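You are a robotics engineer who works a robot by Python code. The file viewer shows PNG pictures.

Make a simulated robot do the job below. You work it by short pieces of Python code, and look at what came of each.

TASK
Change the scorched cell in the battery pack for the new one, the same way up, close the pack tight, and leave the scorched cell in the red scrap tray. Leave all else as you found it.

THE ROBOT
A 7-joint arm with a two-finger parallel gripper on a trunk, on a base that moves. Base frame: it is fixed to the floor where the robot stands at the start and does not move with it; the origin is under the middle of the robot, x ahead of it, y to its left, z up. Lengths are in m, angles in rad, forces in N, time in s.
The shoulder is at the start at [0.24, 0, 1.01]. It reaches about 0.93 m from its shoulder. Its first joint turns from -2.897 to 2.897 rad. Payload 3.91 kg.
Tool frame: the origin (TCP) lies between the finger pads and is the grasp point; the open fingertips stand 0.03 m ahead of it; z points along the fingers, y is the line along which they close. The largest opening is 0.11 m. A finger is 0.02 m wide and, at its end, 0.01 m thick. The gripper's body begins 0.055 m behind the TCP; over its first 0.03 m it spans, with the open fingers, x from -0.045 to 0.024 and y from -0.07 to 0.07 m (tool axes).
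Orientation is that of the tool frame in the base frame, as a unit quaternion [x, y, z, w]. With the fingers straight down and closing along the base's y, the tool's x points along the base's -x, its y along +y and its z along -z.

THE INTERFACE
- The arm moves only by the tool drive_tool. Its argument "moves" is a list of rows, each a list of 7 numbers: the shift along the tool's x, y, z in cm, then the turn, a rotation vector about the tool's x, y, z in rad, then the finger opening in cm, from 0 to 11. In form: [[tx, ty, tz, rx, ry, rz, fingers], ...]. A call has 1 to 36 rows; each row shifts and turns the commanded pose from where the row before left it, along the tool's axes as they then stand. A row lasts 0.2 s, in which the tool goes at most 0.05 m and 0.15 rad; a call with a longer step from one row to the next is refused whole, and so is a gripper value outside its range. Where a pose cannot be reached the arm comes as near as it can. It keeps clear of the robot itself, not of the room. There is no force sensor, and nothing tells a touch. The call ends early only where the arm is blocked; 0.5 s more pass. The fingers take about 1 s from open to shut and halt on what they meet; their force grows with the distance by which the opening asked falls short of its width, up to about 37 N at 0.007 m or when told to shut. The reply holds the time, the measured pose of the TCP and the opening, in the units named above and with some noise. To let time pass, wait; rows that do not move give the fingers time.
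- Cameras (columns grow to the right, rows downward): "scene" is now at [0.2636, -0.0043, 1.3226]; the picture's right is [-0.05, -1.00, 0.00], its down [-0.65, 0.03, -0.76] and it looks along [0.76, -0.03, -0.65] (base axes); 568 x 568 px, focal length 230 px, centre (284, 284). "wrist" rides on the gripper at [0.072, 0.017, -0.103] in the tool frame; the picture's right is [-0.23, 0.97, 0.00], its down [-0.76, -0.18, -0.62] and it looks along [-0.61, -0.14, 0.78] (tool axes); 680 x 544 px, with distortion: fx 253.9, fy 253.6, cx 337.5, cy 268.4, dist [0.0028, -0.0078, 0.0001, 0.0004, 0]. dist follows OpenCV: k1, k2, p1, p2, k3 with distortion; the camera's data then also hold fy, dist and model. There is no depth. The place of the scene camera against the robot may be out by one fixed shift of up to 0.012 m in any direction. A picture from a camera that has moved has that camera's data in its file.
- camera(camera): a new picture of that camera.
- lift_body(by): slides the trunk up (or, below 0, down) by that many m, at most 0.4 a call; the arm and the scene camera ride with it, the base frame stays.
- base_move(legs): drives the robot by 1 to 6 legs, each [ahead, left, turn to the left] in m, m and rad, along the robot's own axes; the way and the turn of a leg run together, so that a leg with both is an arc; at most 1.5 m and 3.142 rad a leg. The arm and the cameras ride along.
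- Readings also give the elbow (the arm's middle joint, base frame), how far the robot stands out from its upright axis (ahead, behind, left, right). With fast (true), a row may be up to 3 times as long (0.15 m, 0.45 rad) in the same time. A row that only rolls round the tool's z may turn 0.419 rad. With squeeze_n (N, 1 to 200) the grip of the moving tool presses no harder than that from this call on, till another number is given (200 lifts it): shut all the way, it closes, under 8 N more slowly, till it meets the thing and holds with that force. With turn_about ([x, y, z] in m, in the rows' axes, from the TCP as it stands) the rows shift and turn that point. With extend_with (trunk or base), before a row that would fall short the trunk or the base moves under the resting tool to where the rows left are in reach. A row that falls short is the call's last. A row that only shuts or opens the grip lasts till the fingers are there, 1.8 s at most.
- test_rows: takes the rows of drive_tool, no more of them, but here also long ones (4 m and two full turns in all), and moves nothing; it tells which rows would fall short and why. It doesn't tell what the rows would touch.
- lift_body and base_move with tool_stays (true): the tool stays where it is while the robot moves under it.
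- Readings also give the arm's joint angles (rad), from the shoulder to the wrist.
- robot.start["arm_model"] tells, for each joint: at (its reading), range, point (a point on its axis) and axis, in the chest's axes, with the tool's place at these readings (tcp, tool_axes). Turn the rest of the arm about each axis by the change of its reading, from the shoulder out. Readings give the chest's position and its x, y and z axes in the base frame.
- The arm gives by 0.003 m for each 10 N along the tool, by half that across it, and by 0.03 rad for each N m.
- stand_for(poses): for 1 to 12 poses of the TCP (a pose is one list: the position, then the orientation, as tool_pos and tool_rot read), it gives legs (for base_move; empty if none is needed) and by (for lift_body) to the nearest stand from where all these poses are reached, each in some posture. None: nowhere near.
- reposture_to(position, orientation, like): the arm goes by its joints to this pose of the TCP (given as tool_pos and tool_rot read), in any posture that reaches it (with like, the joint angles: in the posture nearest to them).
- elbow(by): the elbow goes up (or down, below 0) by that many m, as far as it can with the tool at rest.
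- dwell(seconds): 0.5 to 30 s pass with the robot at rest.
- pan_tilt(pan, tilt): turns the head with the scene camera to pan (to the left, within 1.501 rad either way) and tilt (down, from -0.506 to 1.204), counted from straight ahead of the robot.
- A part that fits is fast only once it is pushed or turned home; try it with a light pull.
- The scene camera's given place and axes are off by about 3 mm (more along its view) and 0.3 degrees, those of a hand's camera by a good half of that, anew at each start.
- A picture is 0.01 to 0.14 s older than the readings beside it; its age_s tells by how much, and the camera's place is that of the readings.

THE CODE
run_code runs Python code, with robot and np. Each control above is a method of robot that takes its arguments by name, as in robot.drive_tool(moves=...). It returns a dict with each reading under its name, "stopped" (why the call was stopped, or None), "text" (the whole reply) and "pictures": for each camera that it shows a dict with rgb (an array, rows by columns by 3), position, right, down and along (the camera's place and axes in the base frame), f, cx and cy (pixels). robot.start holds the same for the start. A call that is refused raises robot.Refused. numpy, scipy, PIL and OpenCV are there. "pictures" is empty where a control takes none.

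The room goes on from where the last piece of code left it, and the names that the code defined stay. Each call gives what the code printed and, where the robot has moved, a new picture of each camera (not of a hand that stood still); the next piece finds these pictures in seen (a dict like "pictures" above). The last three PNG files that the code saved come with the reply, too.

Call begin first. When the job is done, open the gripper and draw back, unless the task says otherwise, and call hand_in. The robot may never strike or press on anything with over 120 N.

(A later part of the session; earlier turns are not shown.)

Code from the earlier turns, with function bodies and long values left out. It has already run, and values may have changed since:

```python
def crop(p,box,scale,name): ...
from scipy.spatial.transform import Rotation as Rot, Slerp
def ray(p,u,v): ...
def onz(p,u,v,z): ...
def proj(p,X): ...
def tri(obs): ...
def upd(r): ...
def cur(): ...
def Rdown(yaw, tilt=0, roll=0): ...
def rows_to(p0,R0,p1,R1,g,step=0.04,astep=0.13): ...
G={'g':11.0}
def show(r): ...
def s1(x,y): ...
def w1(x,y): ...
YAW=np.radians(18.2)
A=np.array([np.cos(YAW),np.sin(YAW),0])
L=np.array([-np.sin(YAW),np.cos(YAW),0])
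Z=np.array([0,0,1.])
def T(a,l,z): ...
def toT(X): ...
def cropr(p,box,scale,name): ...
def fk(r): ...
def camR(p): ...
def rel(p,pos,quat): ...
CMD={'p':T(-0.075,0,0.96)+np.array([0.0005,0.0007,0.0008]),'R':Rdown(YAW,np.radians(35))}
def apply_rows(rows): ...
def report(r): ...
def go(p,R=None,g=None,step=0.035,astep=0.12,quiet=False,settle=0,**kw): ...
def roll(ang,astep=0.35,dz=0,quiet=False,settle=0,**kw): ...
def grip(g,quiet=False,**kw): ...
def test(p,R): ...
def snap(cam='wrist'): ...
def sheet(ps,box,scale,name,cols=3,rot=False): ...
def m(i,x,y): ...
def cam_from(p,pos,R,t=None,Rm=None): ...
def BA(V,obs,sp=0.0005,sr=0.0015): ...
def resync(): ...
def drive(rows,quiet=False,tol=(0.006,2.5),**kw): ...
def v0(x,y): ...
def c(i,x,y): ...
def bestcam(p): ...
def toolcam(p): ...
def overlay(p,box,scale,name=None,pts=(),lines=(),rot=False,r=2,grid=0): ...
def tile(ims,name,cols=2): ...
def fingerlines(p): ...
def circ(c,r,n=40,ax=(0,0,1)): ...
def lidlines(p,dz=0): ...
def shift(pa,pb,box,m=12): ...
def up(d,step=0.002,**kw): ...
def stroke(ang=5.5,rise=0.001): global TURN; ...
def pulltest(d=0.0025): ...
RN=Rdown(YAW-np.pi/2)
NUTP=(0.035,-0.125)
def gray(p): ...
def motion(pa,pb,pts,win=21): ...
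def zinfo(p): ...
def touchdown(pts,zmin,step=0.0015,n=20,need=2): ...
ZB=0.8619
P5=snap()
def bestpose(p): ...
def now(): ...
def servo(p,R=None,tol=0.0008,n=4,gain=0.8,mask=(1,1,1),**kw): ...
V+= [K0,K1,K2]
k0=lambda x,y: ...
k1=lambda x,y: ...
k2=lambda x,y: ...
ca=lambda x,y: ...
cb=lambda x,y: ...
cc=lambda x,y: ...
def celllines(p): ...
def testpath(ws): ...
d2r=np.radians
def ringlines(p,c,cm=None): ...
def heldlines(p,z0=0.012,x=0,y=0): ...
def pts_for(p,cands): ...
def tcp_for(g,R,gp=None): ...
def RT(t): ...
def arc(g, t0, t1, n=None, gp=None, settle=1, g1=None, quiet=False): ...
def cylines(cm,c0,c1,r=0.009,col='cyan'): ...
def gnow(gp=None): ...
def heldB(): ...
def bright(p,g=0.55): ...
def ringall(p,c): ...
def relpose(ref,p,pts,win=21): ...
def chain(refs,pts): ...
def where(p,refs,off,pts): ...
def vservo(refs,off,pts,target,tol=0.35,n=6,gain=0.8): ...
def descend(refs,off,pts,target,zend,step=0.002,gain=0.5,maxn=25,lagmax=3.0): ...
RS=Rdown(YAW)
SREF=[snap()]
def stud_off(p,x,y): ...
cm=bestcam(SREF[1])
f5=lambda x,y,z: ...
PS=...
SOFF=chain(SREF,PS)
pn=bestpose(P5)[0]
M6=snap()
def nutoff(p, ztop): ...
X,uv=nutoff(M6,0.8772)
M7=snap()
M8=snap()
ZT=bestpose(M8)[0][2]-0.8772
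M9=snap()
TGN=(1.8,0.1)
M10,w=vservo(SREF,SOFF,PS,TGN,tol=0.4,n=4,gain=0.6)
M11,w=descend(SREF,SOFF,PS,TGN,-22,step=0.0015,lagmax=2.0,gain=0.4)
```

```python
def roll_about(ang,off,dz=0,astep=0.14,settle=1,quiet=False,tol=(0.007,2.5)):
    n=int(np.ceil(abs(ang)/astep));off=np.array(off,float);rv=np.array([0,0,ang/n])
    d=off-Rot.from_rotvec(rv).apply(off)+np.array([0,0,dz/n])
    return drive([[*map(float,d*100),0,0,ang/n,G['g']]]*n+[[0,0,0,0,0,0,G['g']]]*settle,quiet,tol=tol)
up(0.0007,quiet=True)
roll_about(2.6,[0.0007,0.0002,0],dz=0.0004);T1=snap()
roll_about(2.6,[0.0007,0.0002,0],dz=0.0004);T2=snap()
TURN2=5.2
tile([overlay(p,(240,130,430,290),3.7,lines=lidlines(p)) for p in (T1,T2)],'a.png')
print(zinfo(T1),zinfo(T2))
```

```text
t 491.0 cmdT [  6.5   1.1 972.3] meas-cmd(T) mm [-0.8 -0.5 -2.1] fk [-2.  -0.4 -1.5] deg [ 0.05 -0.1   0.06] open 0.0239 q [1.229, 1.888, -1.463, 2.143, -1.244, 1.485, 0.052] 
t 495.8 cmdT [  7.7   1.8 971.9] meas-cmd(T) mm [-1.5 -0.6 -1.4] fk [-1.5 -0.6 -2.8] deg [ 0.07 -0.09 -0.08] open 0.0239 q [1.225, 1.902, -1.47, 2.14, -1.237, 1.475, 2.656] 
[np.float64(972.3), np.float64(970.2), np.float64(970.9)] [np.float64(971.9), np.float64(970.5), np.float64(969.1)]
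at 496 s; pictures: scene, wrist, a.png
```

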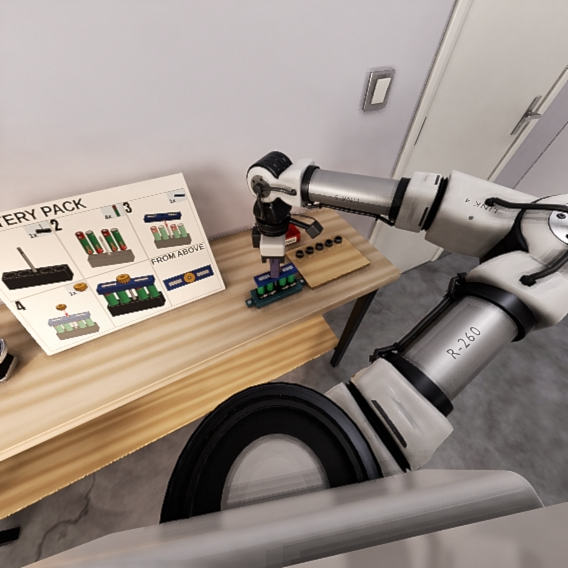

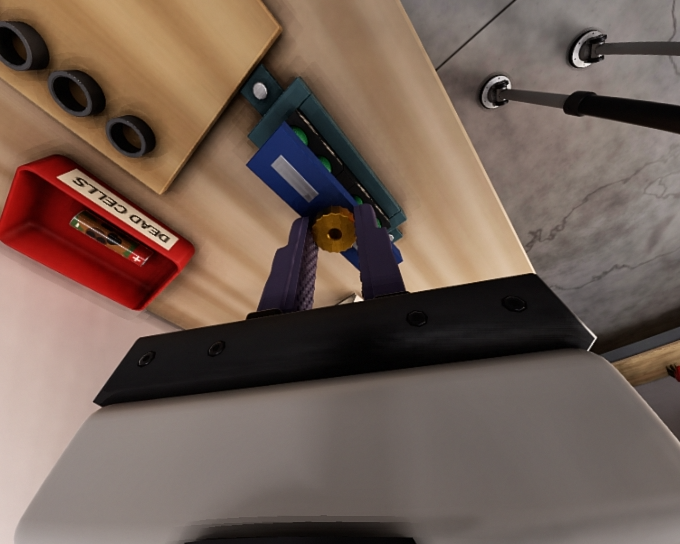

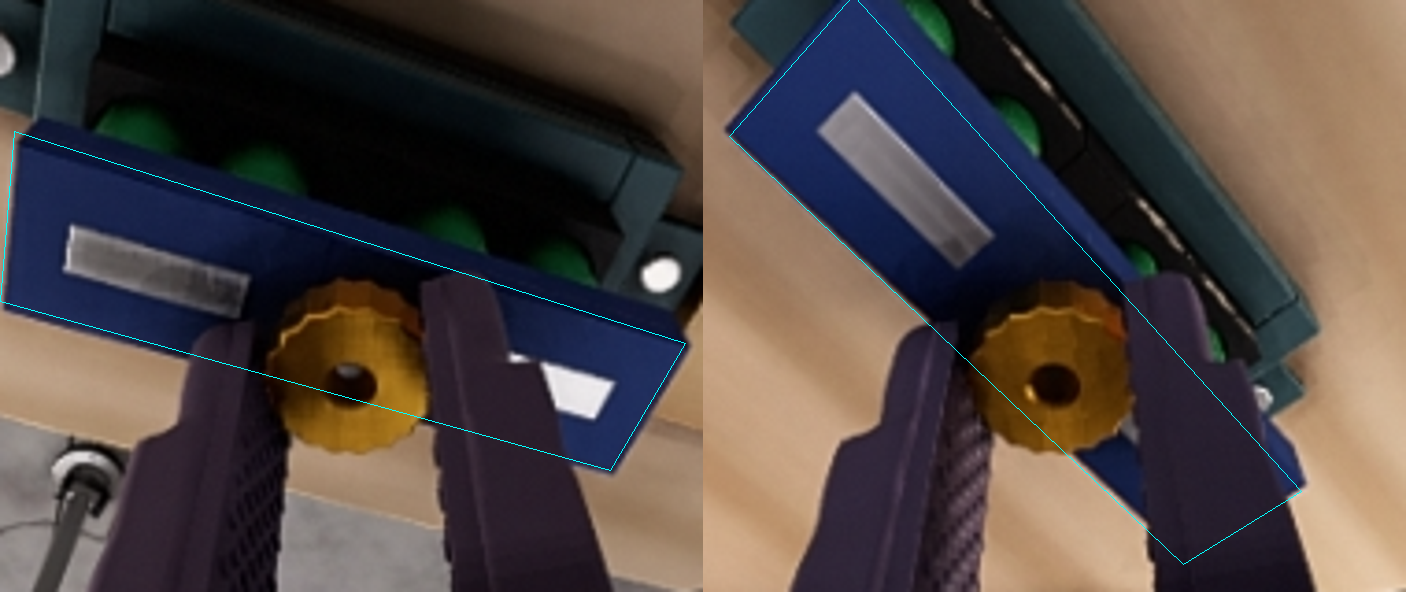

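```python
from scipy import ndimage as ni
def flute(p,zt=None):
    X,uv=nutoff(p,zt or ZT)
    th=np.linspace(0,2*np.pi,360,endpoint=False);tcm=toolcam(p);out=[]
    g=p['rgb'].astype(float);g=g[...,0]-g[...,2]
    for r_ in (0.0116,0.0121,0.0126):
        P=np.stack([0.0003+r_*np.cos(th),r_*np.sin(th),np.full(360,zt or ZT)],1);q=proj(tcm,P)
        out.append(ni.map_coordinates(g,[q[:,1],q[:,0]],order=1))
    sgl=np.mean(out,0)[120:240];sgl=(sgl-ni.gaussian_filter1d(sgl,8))*np.hanning(120)
    ks=np.arange(12,25);F_=[np.sum(sgl*np.exp(-1j*k*th[120:240])) for k in ks]
    k=ks[np.argmax(np.abs(F_))];f=F_[list(ks).index(18)]
    return int(k),round(float(np.degrees(-np.angle(f))/18),1)
def back(ang,z):
    grip(3.8,quiet=True)
    roll(-ang,astep=0.4,quiet=True,settle=1)
    servo(T(0.0067,0.0012,z),tol=0.0009,n=2)
    o=snap();print('  nut off',(nutoff(o,bestpose(o)[0][2]-z+0.0188)[0]*1000).round(1))
    grip(0,quiet=True)
    return o
print(flute(M9),flute(M11),flute(T1),flute(T2))
up(0.001,quiet=True)
OT=[];TT=[]
for k,(ang,z) in enumerate(((5.3,0.9703),(5.3,0.9696))):
    OT.append(back(ang,z));a=snap()
    roll(5.3,astep=0.25,dz=0.001,settle=1);TURN2+=5.3
    b=snap();TT+=[a,b];print(TURN2,flute(a),flute(b),a['open'],b['open'])
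tile([overlay(p,(295,195,375,275),4.5) for p in [OT[0],TT[0],TT[1],OT[1],TT[2],TT[3]]],'a.png',cols=3)
```

```text
(16, 8.5) (16, 7.2) (17, 4.9) (17, 3.2)
servo: at [  7.5   0.6 971. ] cmd [  8.2   0.9 972.9] after 1
  nut off [ 0.   1.  19.4]
t 508.8 cmdT [  8.2   0.9 971.9] meas-cmd(T) mm [-1.2 -0.6 -2. ] fk [-2.3 -0.4 -1.5] deg [0.01 0.16 0.24] open 0.0248 q [1.229, 1.95, -1.497, 2.138, -1.21, 1.429, 2.632] 
10.5 (17, 9.0) (17, 8.0) 0.0248 0.0248
servo: at [  7.1   1.6 969.6] cmd [  7.5   1.8 971.2] after 1
  nut off [ 0.4  0.  18.8]
t 522.1 cmdT [  7.5   1.8 970.2] meas-cmd(T) mm [-1.3 -0.3 -0.3] fk [-1.  -1.1  0. ] deg [ 0.24 -0.1   0.57] open 0.024 q [1.229, 1.946, -1.506, 2.145, -1.218, 1.419, 2.632] 
15.8 (17, -5.5) (18, -7.0) 0.024 0.024
at 523 s; pictures: scene, wrist, a.png
```

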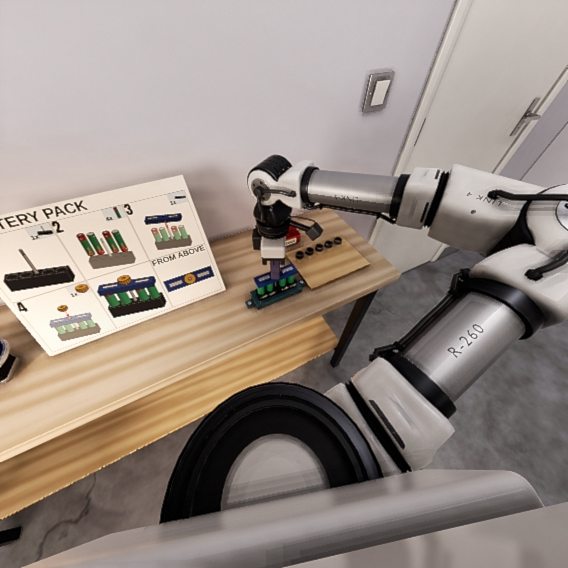

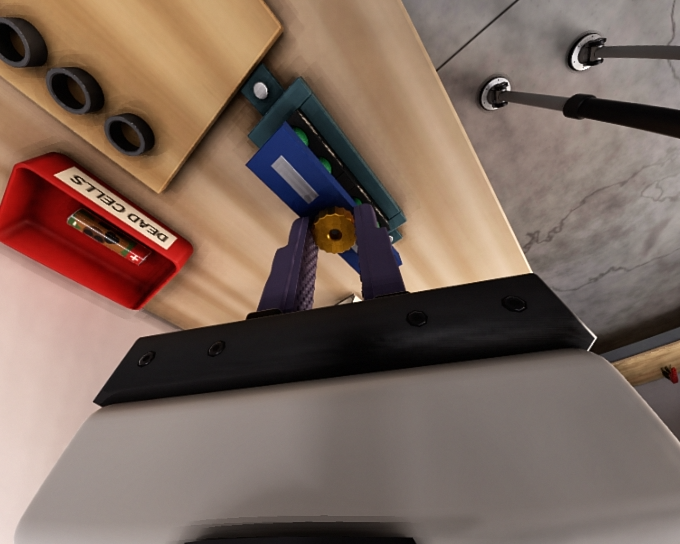

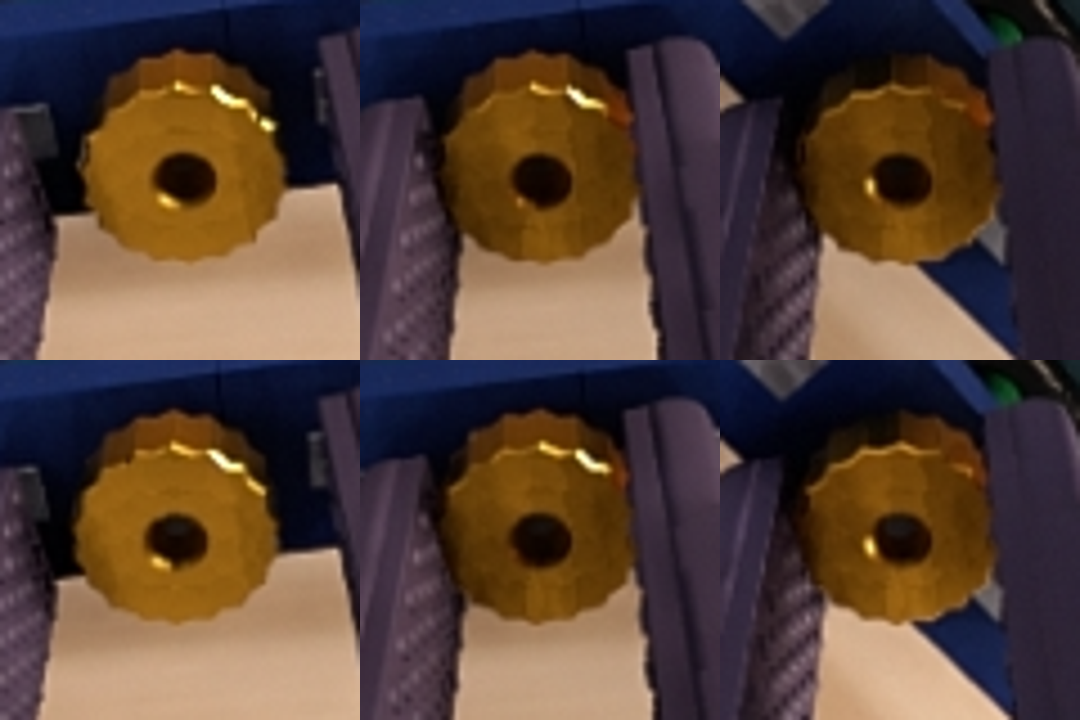

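```python
def yawlag(p): return round(float(np.degrees((bestpose(p)[1]*p['cmd'][1].inv()).as_rotvec()[2])),2)
def wrap(x,per=20): return (x+per/2)%per-per/2
def tighten(total,inc=0.2,stopslip=5.0):
    global TURN2
    a=snap();ph0=flute(a)[1];lag0=yawlag(a);done=0;L_=[a];ph=ph0;slip=0
    while done<total-1e-6:
        roll(inc,astep=0.1,dz=0.001*inc/6.28,settle=1,quiet=True,tol=(0.007,6));done+=inc;TURN2+=inc
        b=snap();L_.append(b);f=flute(b)[1];slip+=wrap(f-ph);ph=f
        print(round(TURN2,1),'slip',round(slip,1),'lag',yawlag(b),'open',b['open'],zinfo(b)[1:])
        if abs(slip)>stopslip or yawlag(b)-lag0>1.2: print('resists');break
    return L_,done
OT.append(back(5.3,0.9688))
TL,done=tighten(5.2)
tile([overlay(p,(295,195,375,275),4.5) for p in TL[-4:]],'a.png',cols=4)
```

```text
servo: at [  6.2   1.6 969.5] cmd [  7.5   1.9 969.2] after 1
  nut off [-0.7  0.1 19.5]
16.0 slip 0.0 lag 0.37 open 0.0249 [np.float64(969.7), np.float64(969.0)]
16.2 slip 0.0 lag 0.45 open 0.0249 [np.float64(969.7), np.float64(968.8)]
16.4 slip -0.8 lag 0.35 open 0.0249 [np.float64(969.6), np.float64(969.4)]
16.6 slip -0.8 lag 0.33 open 0.0249 [np.float64(969.8), np.float64(969.2)]
16.8 slip -0.8 lag 0.36 open 0.0249 [np.float64(969.8), np.float64(969.2)]
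17.0 slip -0.4 lag 0.33 open 0.0249 [np.float64(969.8), np.float64(969.5)]
17.2 slip -0.2 lag 0.35 open 0.0249 [np.float64(969.7), np.float64(969.5)]
17.4 slip -0.3 lag 0.48 open 0.0249 [np.float64(969.7), np.float64(968.9)]
17.6 slip 0.1 lag 0.12 open 0.0249 [np.float64(969.6), np.float64(968.9)]
17.8 slip 0.4 lag 0.38 open 0.0249 [np.float64(969.6), np.float64(968.8)]
18.0 slip 0.2 lag 0.24 open 0.0249 [np.float64(969.6), np.float64(968.4)]
18.2 slip -0.1 lag 0.38 open 0.0249 [np.float64(969.5), np.float64(969.1)]
18.4 slip -0.2 lag 0.42 open 0.0249 [np.float64(969.5), np.float64(968.7)]
18.6 slip -0.2 lag 0.32 open 0.0249 [np.float64(969.5), np.float64(969.4)]
18.8 slip -0.2 lag 0.37 open 0.0249 [np.float64(968.5), np.float64(969.6)]
19.0 slip -0.4 lag 0.5 open 0.0249 [np.float64(969.0), np.float64(969.9)]
19.2 slip -0.4 lag 0.41 open 0.0249 [np.float64(969.0), np.float64(967.9)]
19.4 slip -0.4 lag 0.38 open 0.0249 [np.float64(967.6), np.float64(967.3)]
19.6 slip -0.2 lag 0.44 open 0.0249 [np.float64(968.8), np.float64(968.2)]
19.8 slip -0.3 lag 0.51 open 0.0249 [np.float64(968.8), np.float64(968.1)]
20.0 slip -0.5 lag 0.46 open 0.0249 [np.float64(969.0), np.float64(968.9)]
20.2 slip -0.6 lag 0.34 open 0.0249 [np.float64(968.3), np.float64(967.9)]
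20.4 slip -0.9 lag 0.47 open 0.0249 [np.float64(968.2), np.float64(968.6)]
20.6 slip -1.0 lag 0.48 open 0.0249 [np.float64(968.4), np.float64(968.6)]
20.8 slip -0.6 lag 0.49 open 0.0249 [np.float64(968.6), np.float64(969.5)]
21.0 slip -0.4 lag 0.49 open 0.0249 [np.float64(968.2), np.float64(968.3)]
at 564 s; pictures: scene, wrist, a.png
```

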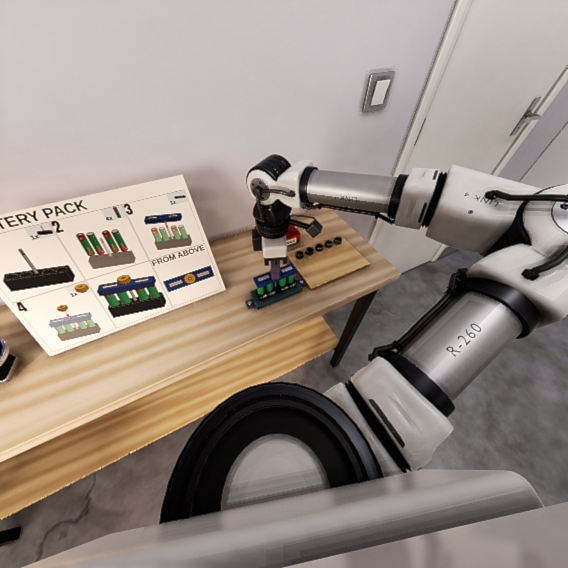

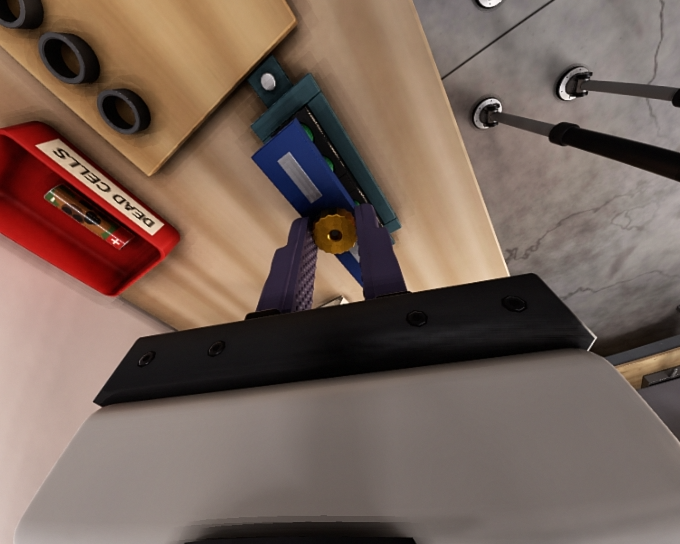

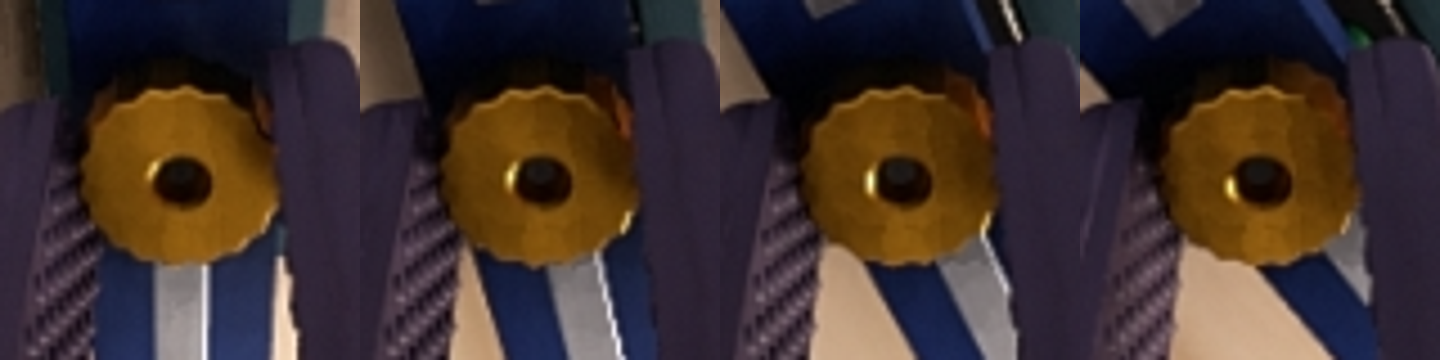

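```python
OT.append(back(5.2,0.9678))
TL,done=tighten(5.2)
tile([overlay(p,(295,195,375,275),4.5) for p in TL[-4:]],'a.png',cols=4)
```

```text
servo: at [  7.2   0.9 968.5] cmd [  6.    1.6 968.1] after 1
  nut off [-0.7  0.3 19.5]
21.2 slip -0.2 lag 0.41 open 0.0247 [np.float64(967.9), np.float64(968.5)]
21.4 slip -0.1 lag 0.45 open 0.0247 [np.float64(969.9), np.float64(968.0)]
21.6 slip -0.2 lag 0.46 open 0.0247 [np.float64(969.9), np.float64(968.1)]
21.8 slip -0.8 lag 0.48 open 0.0247 [np.float64(969.9), np.float64(968.4)]
22.0 slip -0.4 lag 0.42 open 0.0247 [np.float64(969.8), np.float64(968.6)]
22.2 slip -0.3 lag 0.42 open 0.0247 [np.float64(969.8), np.float64(968.3)]
22.4 slip -0.2 lag 0.42 open 0.0247 [np.float64(969.8), np.float64(967.7)]
22.6 slip -0.3 lag 0.37 open 0.0247 [np.float64(969.9), np.float64(968.5)]
22.8 slip 0.2 lag 0.37 open 0.0247 [np.float64(969.8), np.float64(968.4)]
23.0 slip 0.3 lag 0.35 open 0.0247 [np.float64(969.8), np.float64(968.3)]
23.2 slip -0.2 lag 0.18 open 0.0247 [np.float64(968.7), np.float64(967.7)]
23.4 slip -0.1 lag 0.44 open 0.0247 [np.float64(968.6), np.float64(968.2)]
23.6 slip 0.3 lag 0.47 open 0.0247 [np.float64(968.5), np.float64(968.7)]
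23.8 slip 0.4 lag 0.16 open 0.0247 [np.float64(969.2), np.float64(969.3)]
24.0 slip 0.6 lag 0.41 open 0.0247 [np.float64(969.7), np.float64(970.4)]
24.2 slip 0.4 lag 0.43 open 0.0247 [np.float64(969.5), np.float64(969.3)]
24.4 slip 0.3 lag 0.48 open 0.0246 [np.float64(969.3), np.float64(969.2)]
24.6 slip 0.2 lag 0.28 open 0.0246 [np.float64(969.7), np.float64(969.2)]
24.8 slip 0.0 lag 0.49 open 0.0246 [np.float64(969.4), np.float64(968.0)]
25.0 slip -0.5 lag 0.43 open 0.0246 [np.float64(969.5), np.float64(970.1)]
25.2 slip -0.5 lag 0.24 open 0.0246 [np.float64(969.3), np.float64(969.6)]
25.4 slip -0.5 lag 0.66 open 0.0246 [np.float64(968.8), np.float64(969.0)]
25.6 slip -0.5 lag 0.26 open 0.0246 [np.float64(969.4), np.float64(969.0)]
25.8 slip -0.2 lag 0.28 open 0.0246 [np.float64(969.0), np.float64(966.8)]
26.0 slip 0.0 lag 0.42 open 0.0246 [np.float64(968.9), np.float64(966.9)]
26.2 slip 0.7 lag 0.28 open 0.0246 [np.float64(969.6), np.float64(966.3)]
at 605 s; pictures: scene, wrist, a.png
```

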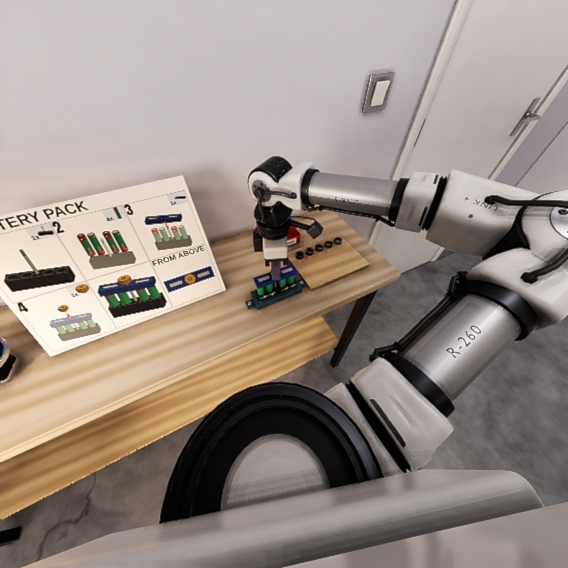

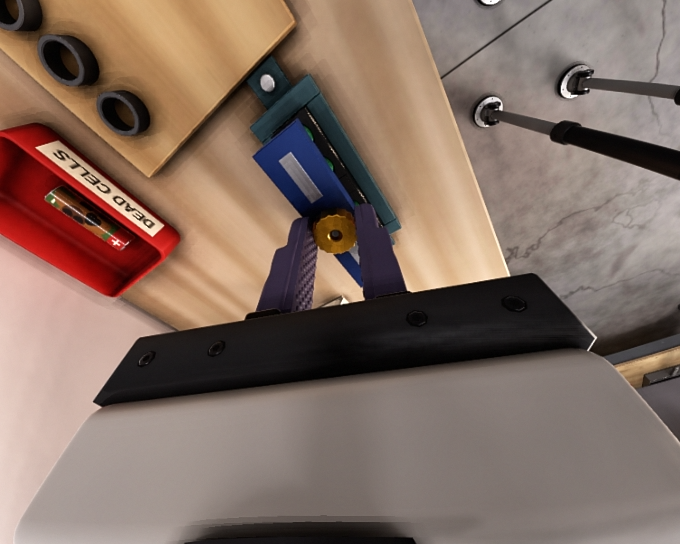

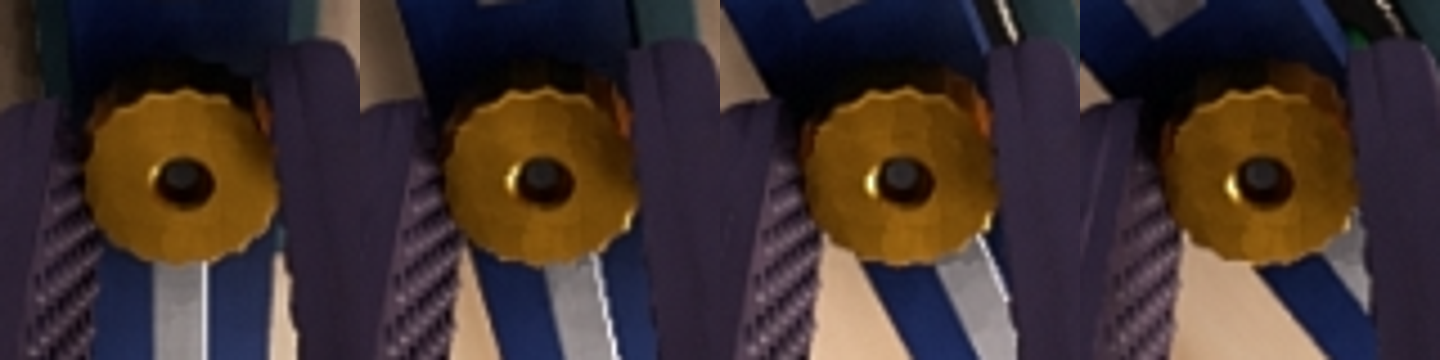

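```python
OT.append(back(5.2,0.9675))
TL,done=tighten(3.0,inc=0.1,stopslip=6)
tile([overlay(p,(295,195,375,275),4.5) for p in TL[-4:]],'a.png',cols=4)
```

```text
servo: at [  6.2   1.2 968.3] cmd [  7.2   2.4 966.4] after 1
  nut off [-0.3  0.5 19.6]
26.3 slip -0.2 lag 0.4 open 0.0236 [np.float64(967.9), np.float64(968.5)]
26.4 slip 0.3 lag 0.61 open 0.0236 [np.float64(967.9), np.float64(968.3)]
26.5 slip 0.0 lag 0.48 open 0.0236 [np.float64(967.9), np.float64(968.5)]
26.6 slip 0.2 lag 0.31 open 0.0236 [np.float64(967.9), np.float64(968.5)]
26.7 slip 0.0 lag 0.44 open 0.0236 [np.float64(967.9), np.float64(968.2)]
26.8 slip -0.5 lag 0.43 open 0.0236 [np.float64(967.8), np.float64(968.5)]
26.9 slip 0.6 lag 0.32 open 0.0236 [np.float64(967.8), np.float64(968.7)]
27.0 slip -0.9 lag 0.71 open 0.0236 [np.float64(968.0), np.float64(968.5)]
27.1 slip 0.1 lag 0.64 open 0.0236 [np.float64(967.9), np.float64(968.4)]
27.2 slip -0.4 lag 0.58 open 0.0236 [np.float64(967.9), np.float64(968.3)]
27.3 slip -0.3 lag 0.58 open 0.0236 [np.float64(968.0), np.float64(968.5)]
27.4 slip -1.0 lag 0.55 open 0.0236 [np.float64(967.9), np.float64(968.5)]
27.5 slip -0.5 lag 0.77 open 0.0236 [np.float64(967.9), np.float64(968.9)]
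27.6 slip -0.8 lag 0.54 open 0.0236 [np.float64(967.9), np.float64(968.6)]
27.7 slip -0.9 lag 0.55 open 0.0236 [np.float64(967.9), np.float64(968.9)]
27.8 slip -1.3 lag 0.57 open 0.0236 [np.float64(967.9), np.float64(968.4)]
27.9 slip -1.5 lag 0.71 open 0.0236 [np.float64(967.9), np.float64(968.2)]
28.0 slip -1.5 lag 0.79 open 0.0236 [np.float64(967.9), np.float64(968.5)]
28.1 slip -1.5 lag 0.61 open 0.0241 [np.float64(968.9), np.float64(968.3)]
28.2 slip -2.6 lag 0.76 open 0.0241 [np.float64(968.8), np.float64(968.6)]
28.3 slip -7.1 lag 0.8 open 0.0245 [np.float64(968.8), np.float64(968.8)]
resists
at 635 s; pictures: scene, wrist, a.png
```

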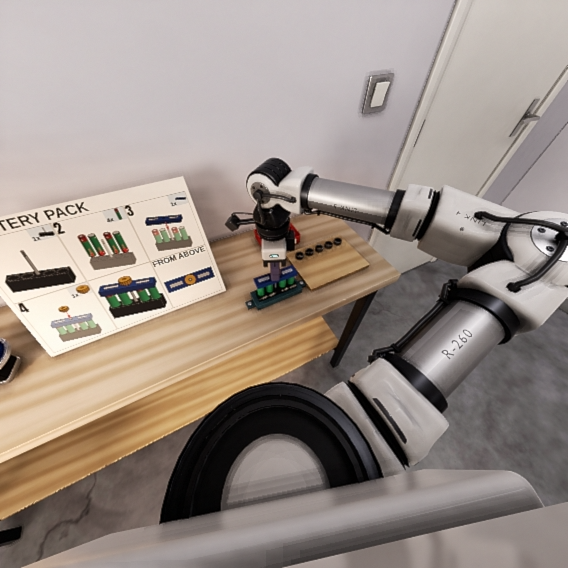

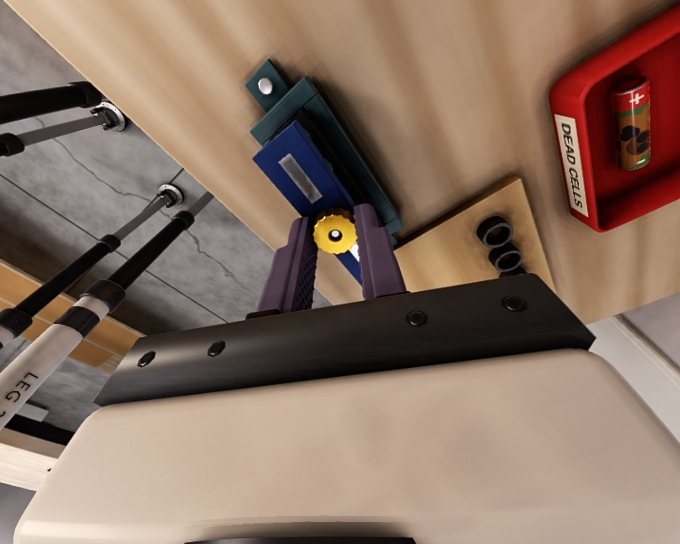

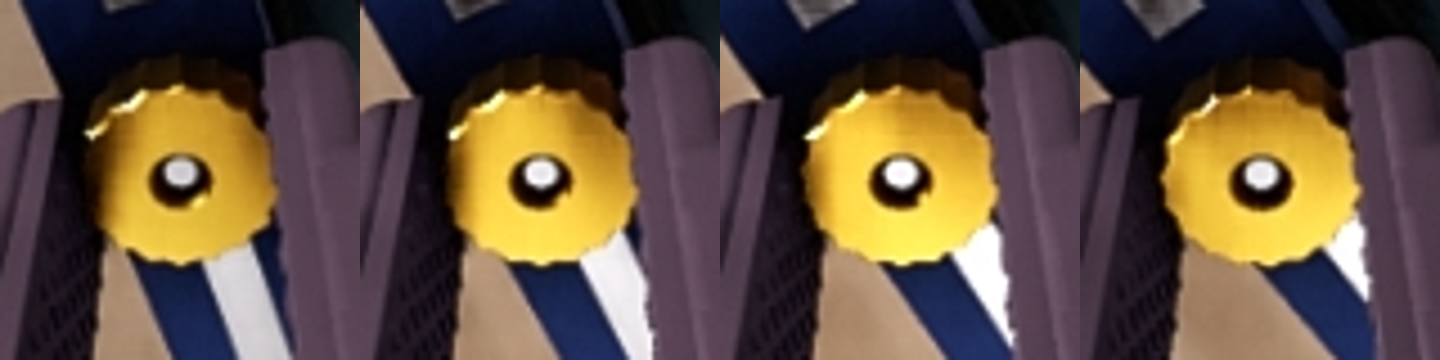

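```python
TL2,done=tighten(0.8,inc=0.1,stopslip=60)
tile([overlay(p,(295,195,375,275),4.5) for p in TL2[1:]],'a.png',cols=4)
```

```text
28.4 slip -5.2 lag 0.92 open 0.0244 [np.float64(968.8), np.float64(968.2)]
28.5 slip -11.4 lag 0.76 open 0.0251 [np.float64(968.8), np.float64(968.5)]
28.6 slip -16.7 lag 0.46 open 0.0245 [np.float64(968.8), np.float64(968.6)]
28.7 slip -23.2 lag 0.3 open 0.024 [np.float64(968.7), np.float64(968.3)]
28.8 slip -28.4 lag 1.0 open 0.0238 [np.float64(968.0), np.float64(968.2)]
28.9 slip -33.7 lag 1.0 open 0.0245 [np.float64(967.8), np.float64(968.3)]
29.0 slip -40.0 lag 0.88 open 0.0246 [np.float64(967.7), np.float64(968.6)]
29.1 slip -45.8 lag 0.64 open 0.0247 [np.float64(967.7), np.float64(968.7)]
at 644 s; pictures: scene, wrist, a.png
```

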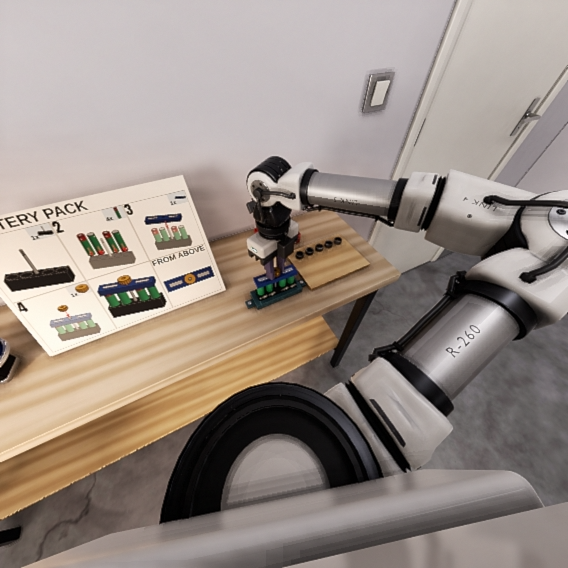

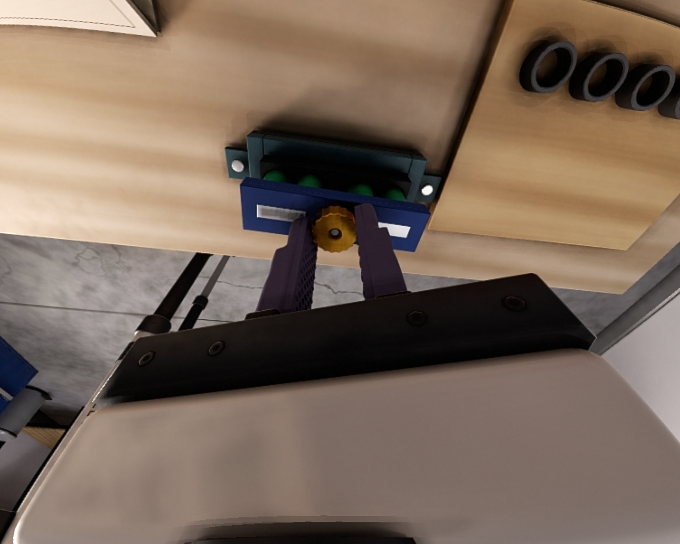

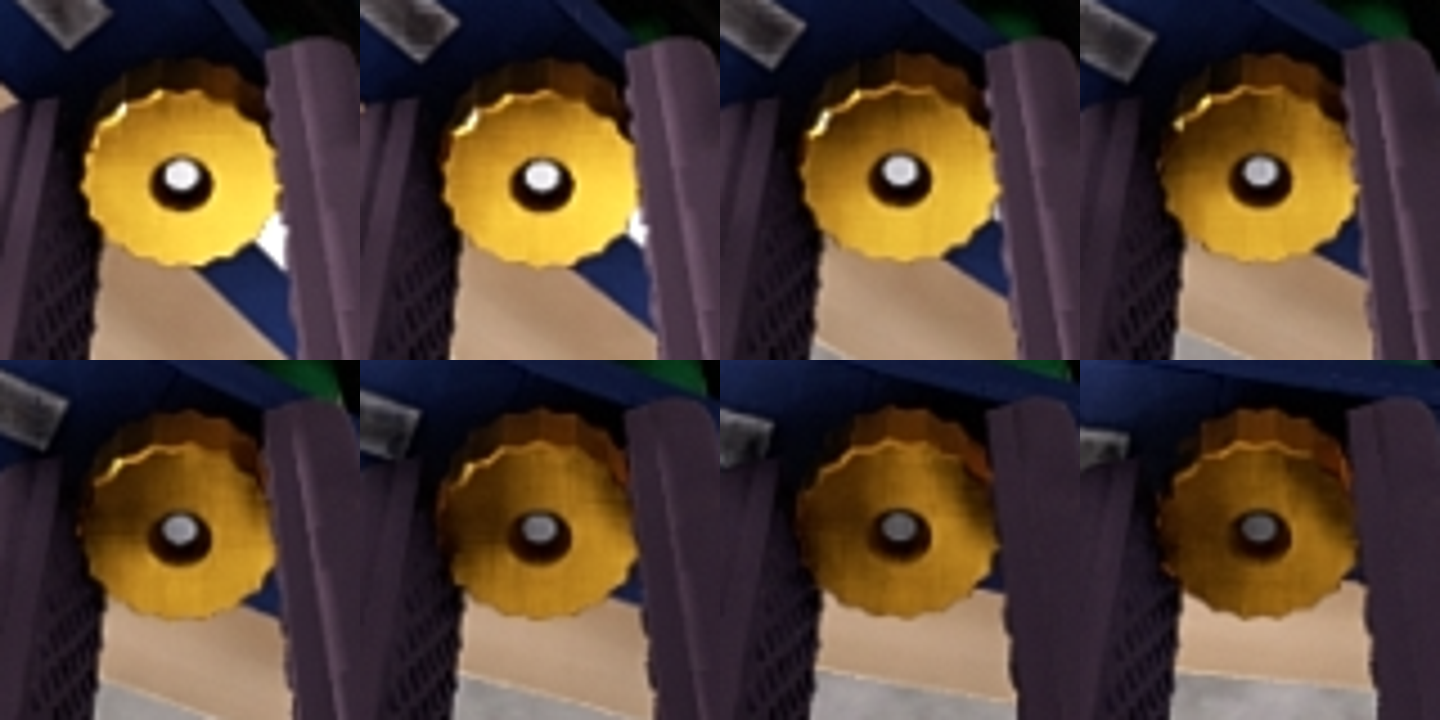

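```python
grip(4.2,quiet=True)
up(0.03,step=0.006,quiet=True)
go(V[3]['cmd'][0],V[3]['cmd'][1],g=11,quiet=True,settle=2,step=0.015)
E3=snap()
go(V[1]['cmd'][0],Rdown(YAW-0.6),quiet=True)
go(T(-0.075,0,1.02),Rdown(YAW,d2r(20)),quiet=True,step=0.02)
go(V[0]['cmd'][0],V[0]['cmd'][1],step=0.012,settle=2)
E0=snap()
tile([overlay(p,(250,130,440,290),3.9,rot=True) for p in (V[0],E0)],'a.png')
tile([overlay(p,(305,165,375,225),10) for p in (V[3],E3)],'b.png')
tile([overlay(p,(325,235,380,285),12,rot=True) for p in (V[0],E0)],'c.png')
```

```text
t 654.0 cmdT [-74.3   0.5 960.8] meas-cmd(T) mm [-0.9 -1.5 39.4] fk [-0.2 -2.3 40.8] deg [-2.81  9.37  0.53] open 0.1102 q [1.59, 1.428, -1.114, 2.56, -1.524, 1.581, -2.524] 
t: 654.0
tool_pos: [0.6899, -0.0714, 1.0002]
tool_rot: [-0.158, 0.963, 0.038, 0.215]
opening: 0.1102
joint angles: [1.59, 1.428, -1.114, 2.56, -1.524, 1.581, -2.524]
elbow: [0.3993, -0.3587, 1.0482]
out of reach, approached as far as the arm can: row 2 (row 2: joint 4 at its end (1 is at the shoulder); short by 0.004 m and 0.017 rad)
joints allow a turn about the tool's z of: [5.585, -0.349]
trunk travel left (down, up): [-0.598, 0.084]
robot x, y, heading: [0.1338, -0.0018, -0.002]
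stands out: [0.597, 0.34, 0.34, 0.43]
chest position: [0.2745, -0.0009, 1.0836]
chest axes: [[1.0, -0.0023, 0.0001], [0.0023, 1.0, 0.0001], [-0.0001, -0.0001, 1.0]]
head pan, tilt: [-0.148, 0.901]
Traceback (most recent call last):
  File "code76", line 8, in <module>
    go(V[0]['cmd'][0],V[0]['cmd'][1],step=0.012,settle=2)
    ~~^^^^^^^^^^^^^^^^^^^^^^^^^^^^^^^^^^^^^^^^^^^^^^^^^^^
  File "code10", line 25, in go
    return drive(rows,quiet,**kw)
  File "code13", line 14, in drive
    raise RuntimeError('stopped/short: '+str(r['stopped']))
RuntimeError: stopped/short: None
at 654 s; pictures: scene, wrist
```

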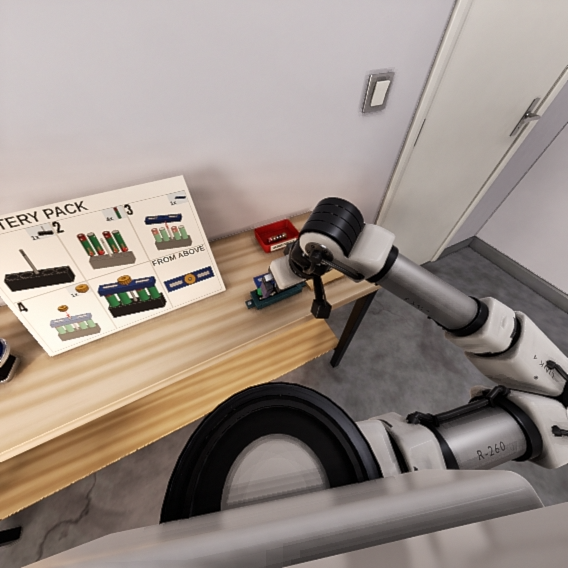

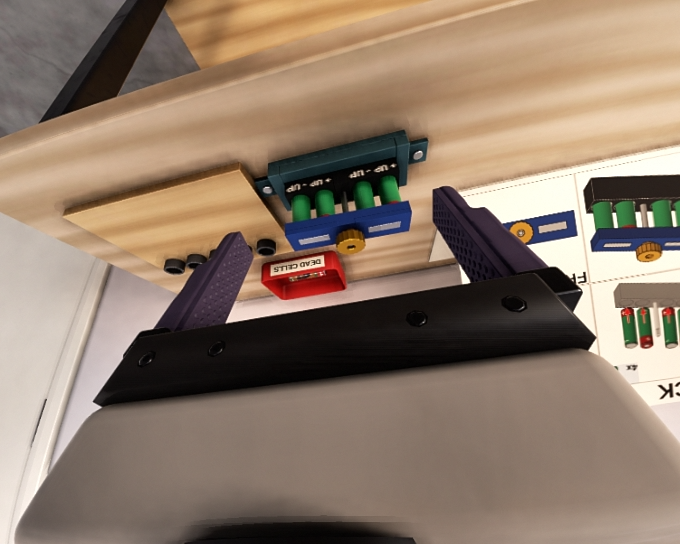

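```python
r=upd(robot.base_move(legs=[[-0.13,0,0]]));r=upd(robot.dwell(seconds=1));resync();report(r)
test(V[0]['cmd'][0],V[0]['cmd'][1])
go(V[0]['cmd'][0]+0.025*Z-0.02*A,V[0]['cmd'][1],step=0.02,quiet=True)
go(V[0]['cmd'][0],V[0]['cmd'][1],step=0.006,settle=2)
E0=snap()
tile([overlay(p,(250,130,440,290),3.9,rot=True) for p in (V[0],E0)],'a.png')
tile([overlay(p,(305,165,375,225),10) for p in (V[3],E3)],'b.png')
tile([overlay(p,(325,235,380,285),12,rot=True) for p in (V[0],E0)],'c.png')
```

```text
t 656.6 cmdT [-196.2   39.9 1001.6] meas-cmd(T) mm [-0.1  0.2  0. ] fk [ 0.1 -0.2 -0. ] deg [-0.    0.03 -0.03] open 0.1102 q [1.59, 1.428, -1.114, 2.56, -1.524, 1.581, -2.524] 
every row is in reach
t 660.4 cmdT [-74.3   0.5 960.8] meas-cmd(T) mm [-0.9  0.9 -2.1] fk [ 0.6 -0.  -0.7] deg [ 0.14 -0.12  0.18] open 0.1102 q [1.419, 1.339, -1.318, 2.318, -1.883, 1.381, -2.618]
at 661 s; pictures: scene, wrist, a.png, b.png, c.png
```

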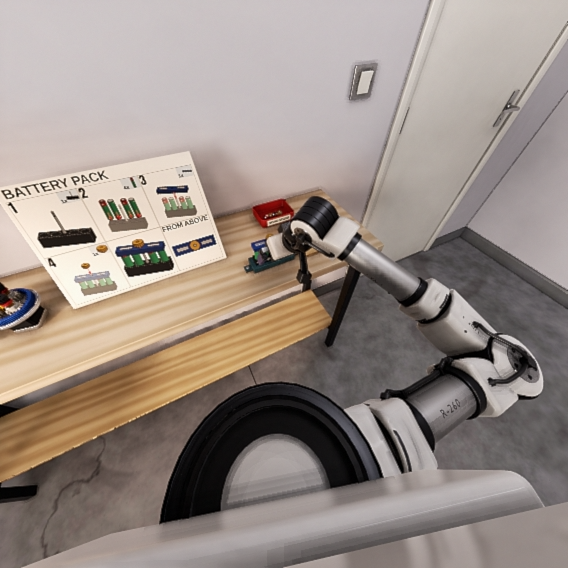

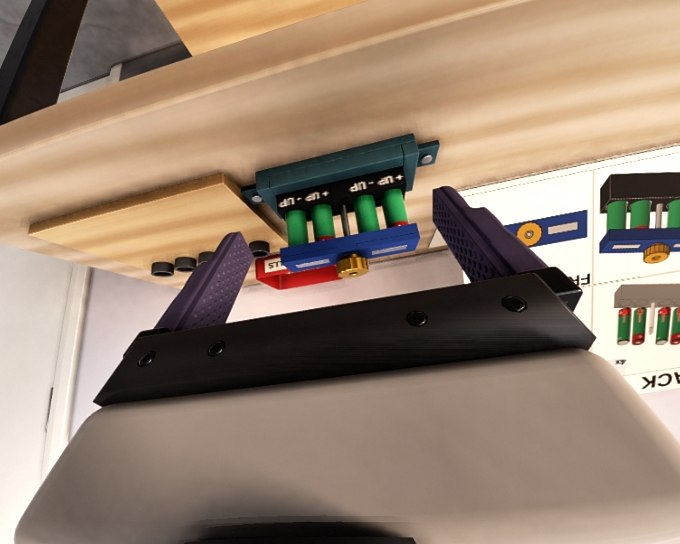

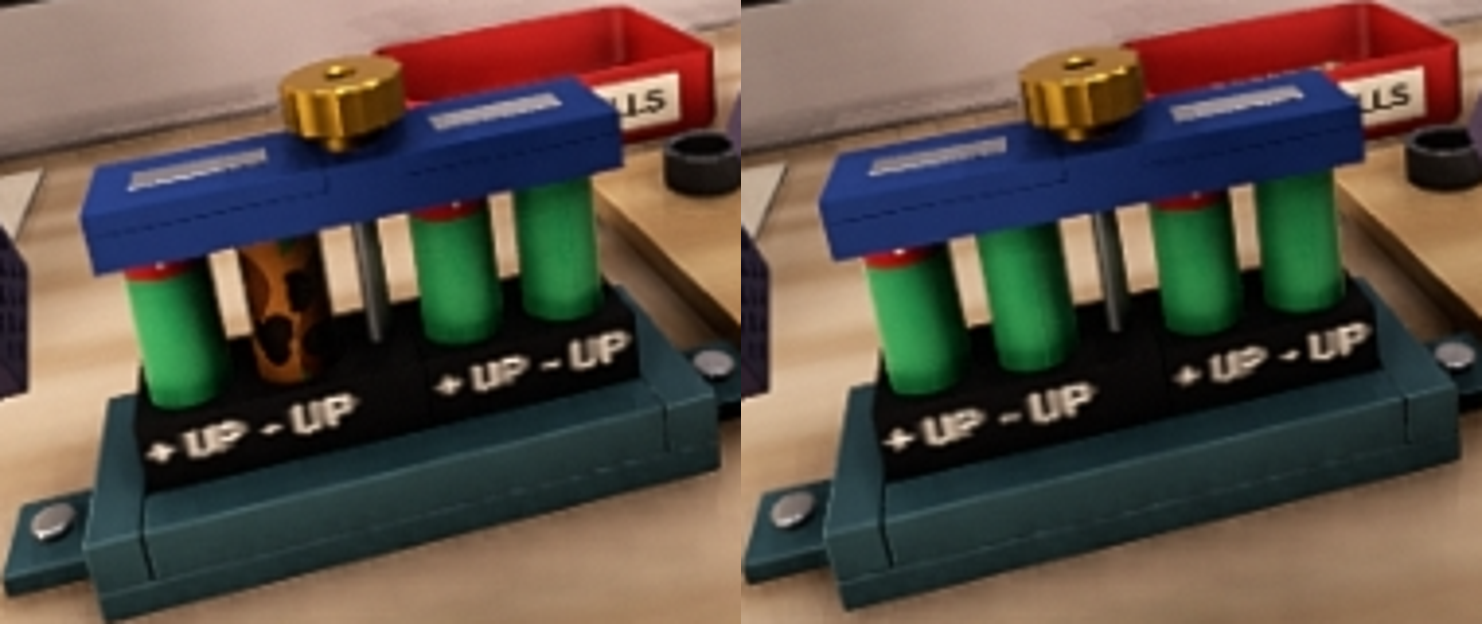

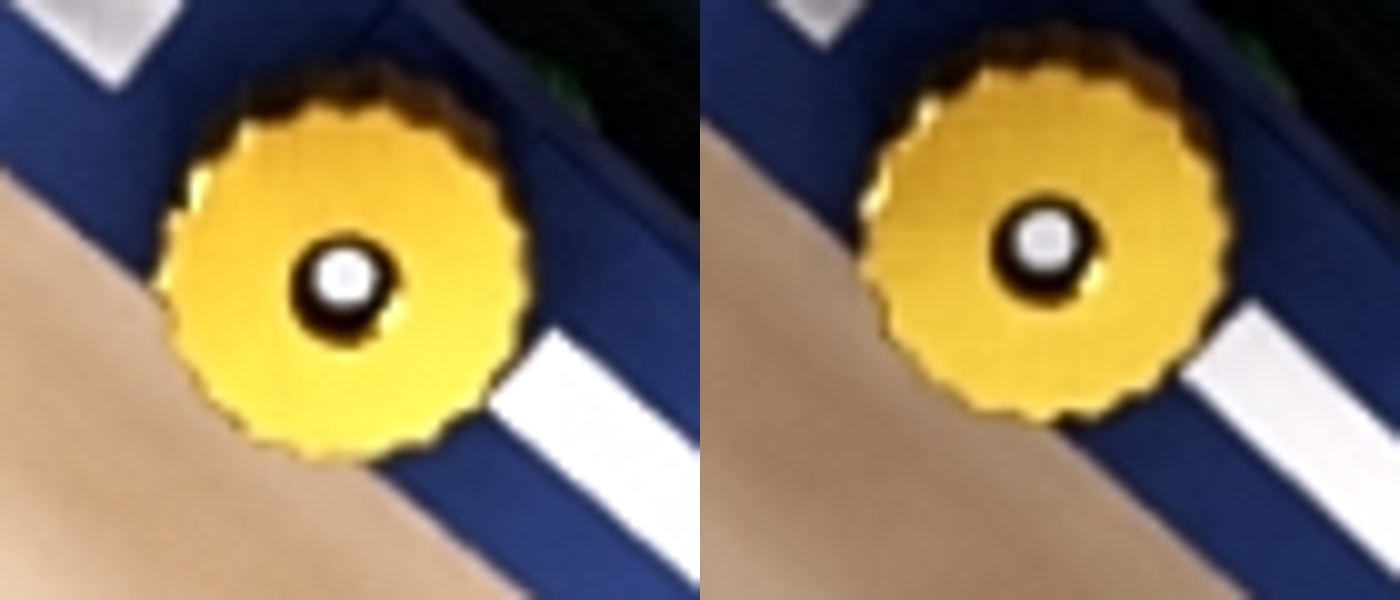

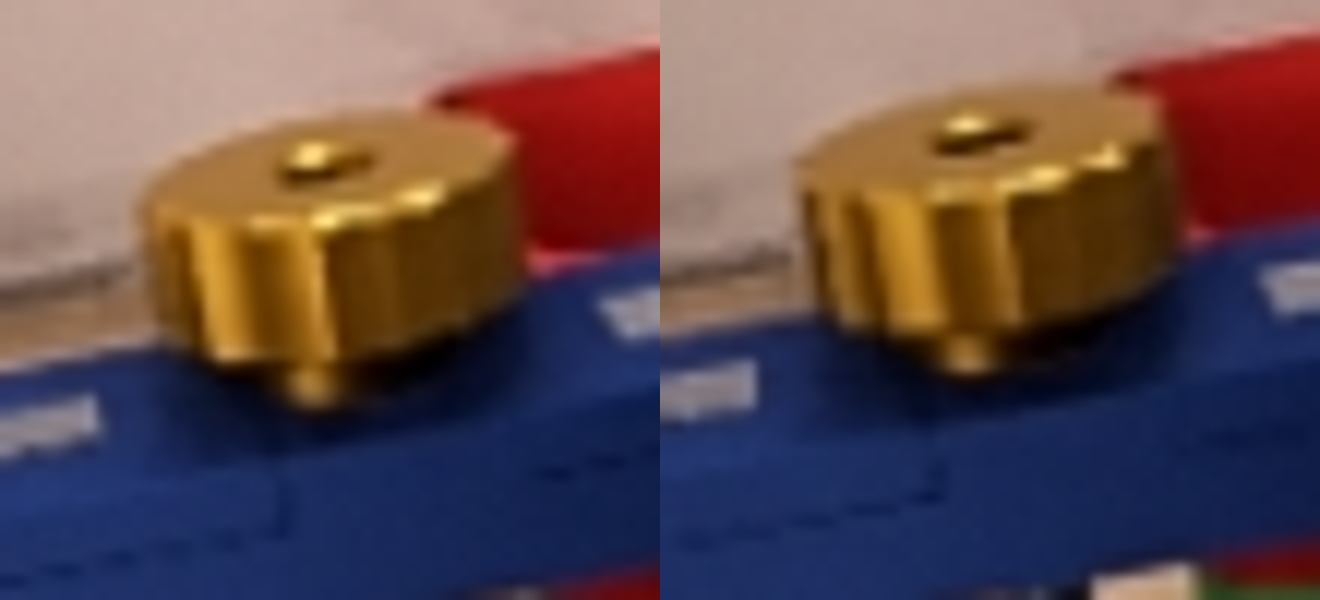

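```python
go(T(-0.10,0,1.05),Rdown(YAW-0.2,d2r(15)),quiet=True,step=0.02)
go(T(-0.10,-0.03,1.14),Rdown(YAW-0.3,d2r(10)),step=0.025,settle=1)
r=upd(robot.pan_tilt(pan=-0.045,tilt=0.709))
r=upd(robot.dwell(seconds=2))
E1=snap();E2=robot.camera(camera='scene')['pictures']['scene']
crop(E2,(240,210,410,340),6,'a.png');cropr(E1,(180,120,460,330),4,'b.png')
```

```text
t 664.2 cmdT [-100.  -30. 1140.] meas-cmd(T) mm [ 1.5  0.1 -3.2] fk [ 2.6 -0.6 -2.8] deg [0.14 0.13 0.04] open 0.1102 q [1.248, 1.84, -1.07, 1.868, -1.257, 1.813, -2.424]
at 668 s; pictures: scene, wrist, a.png, b.png
```

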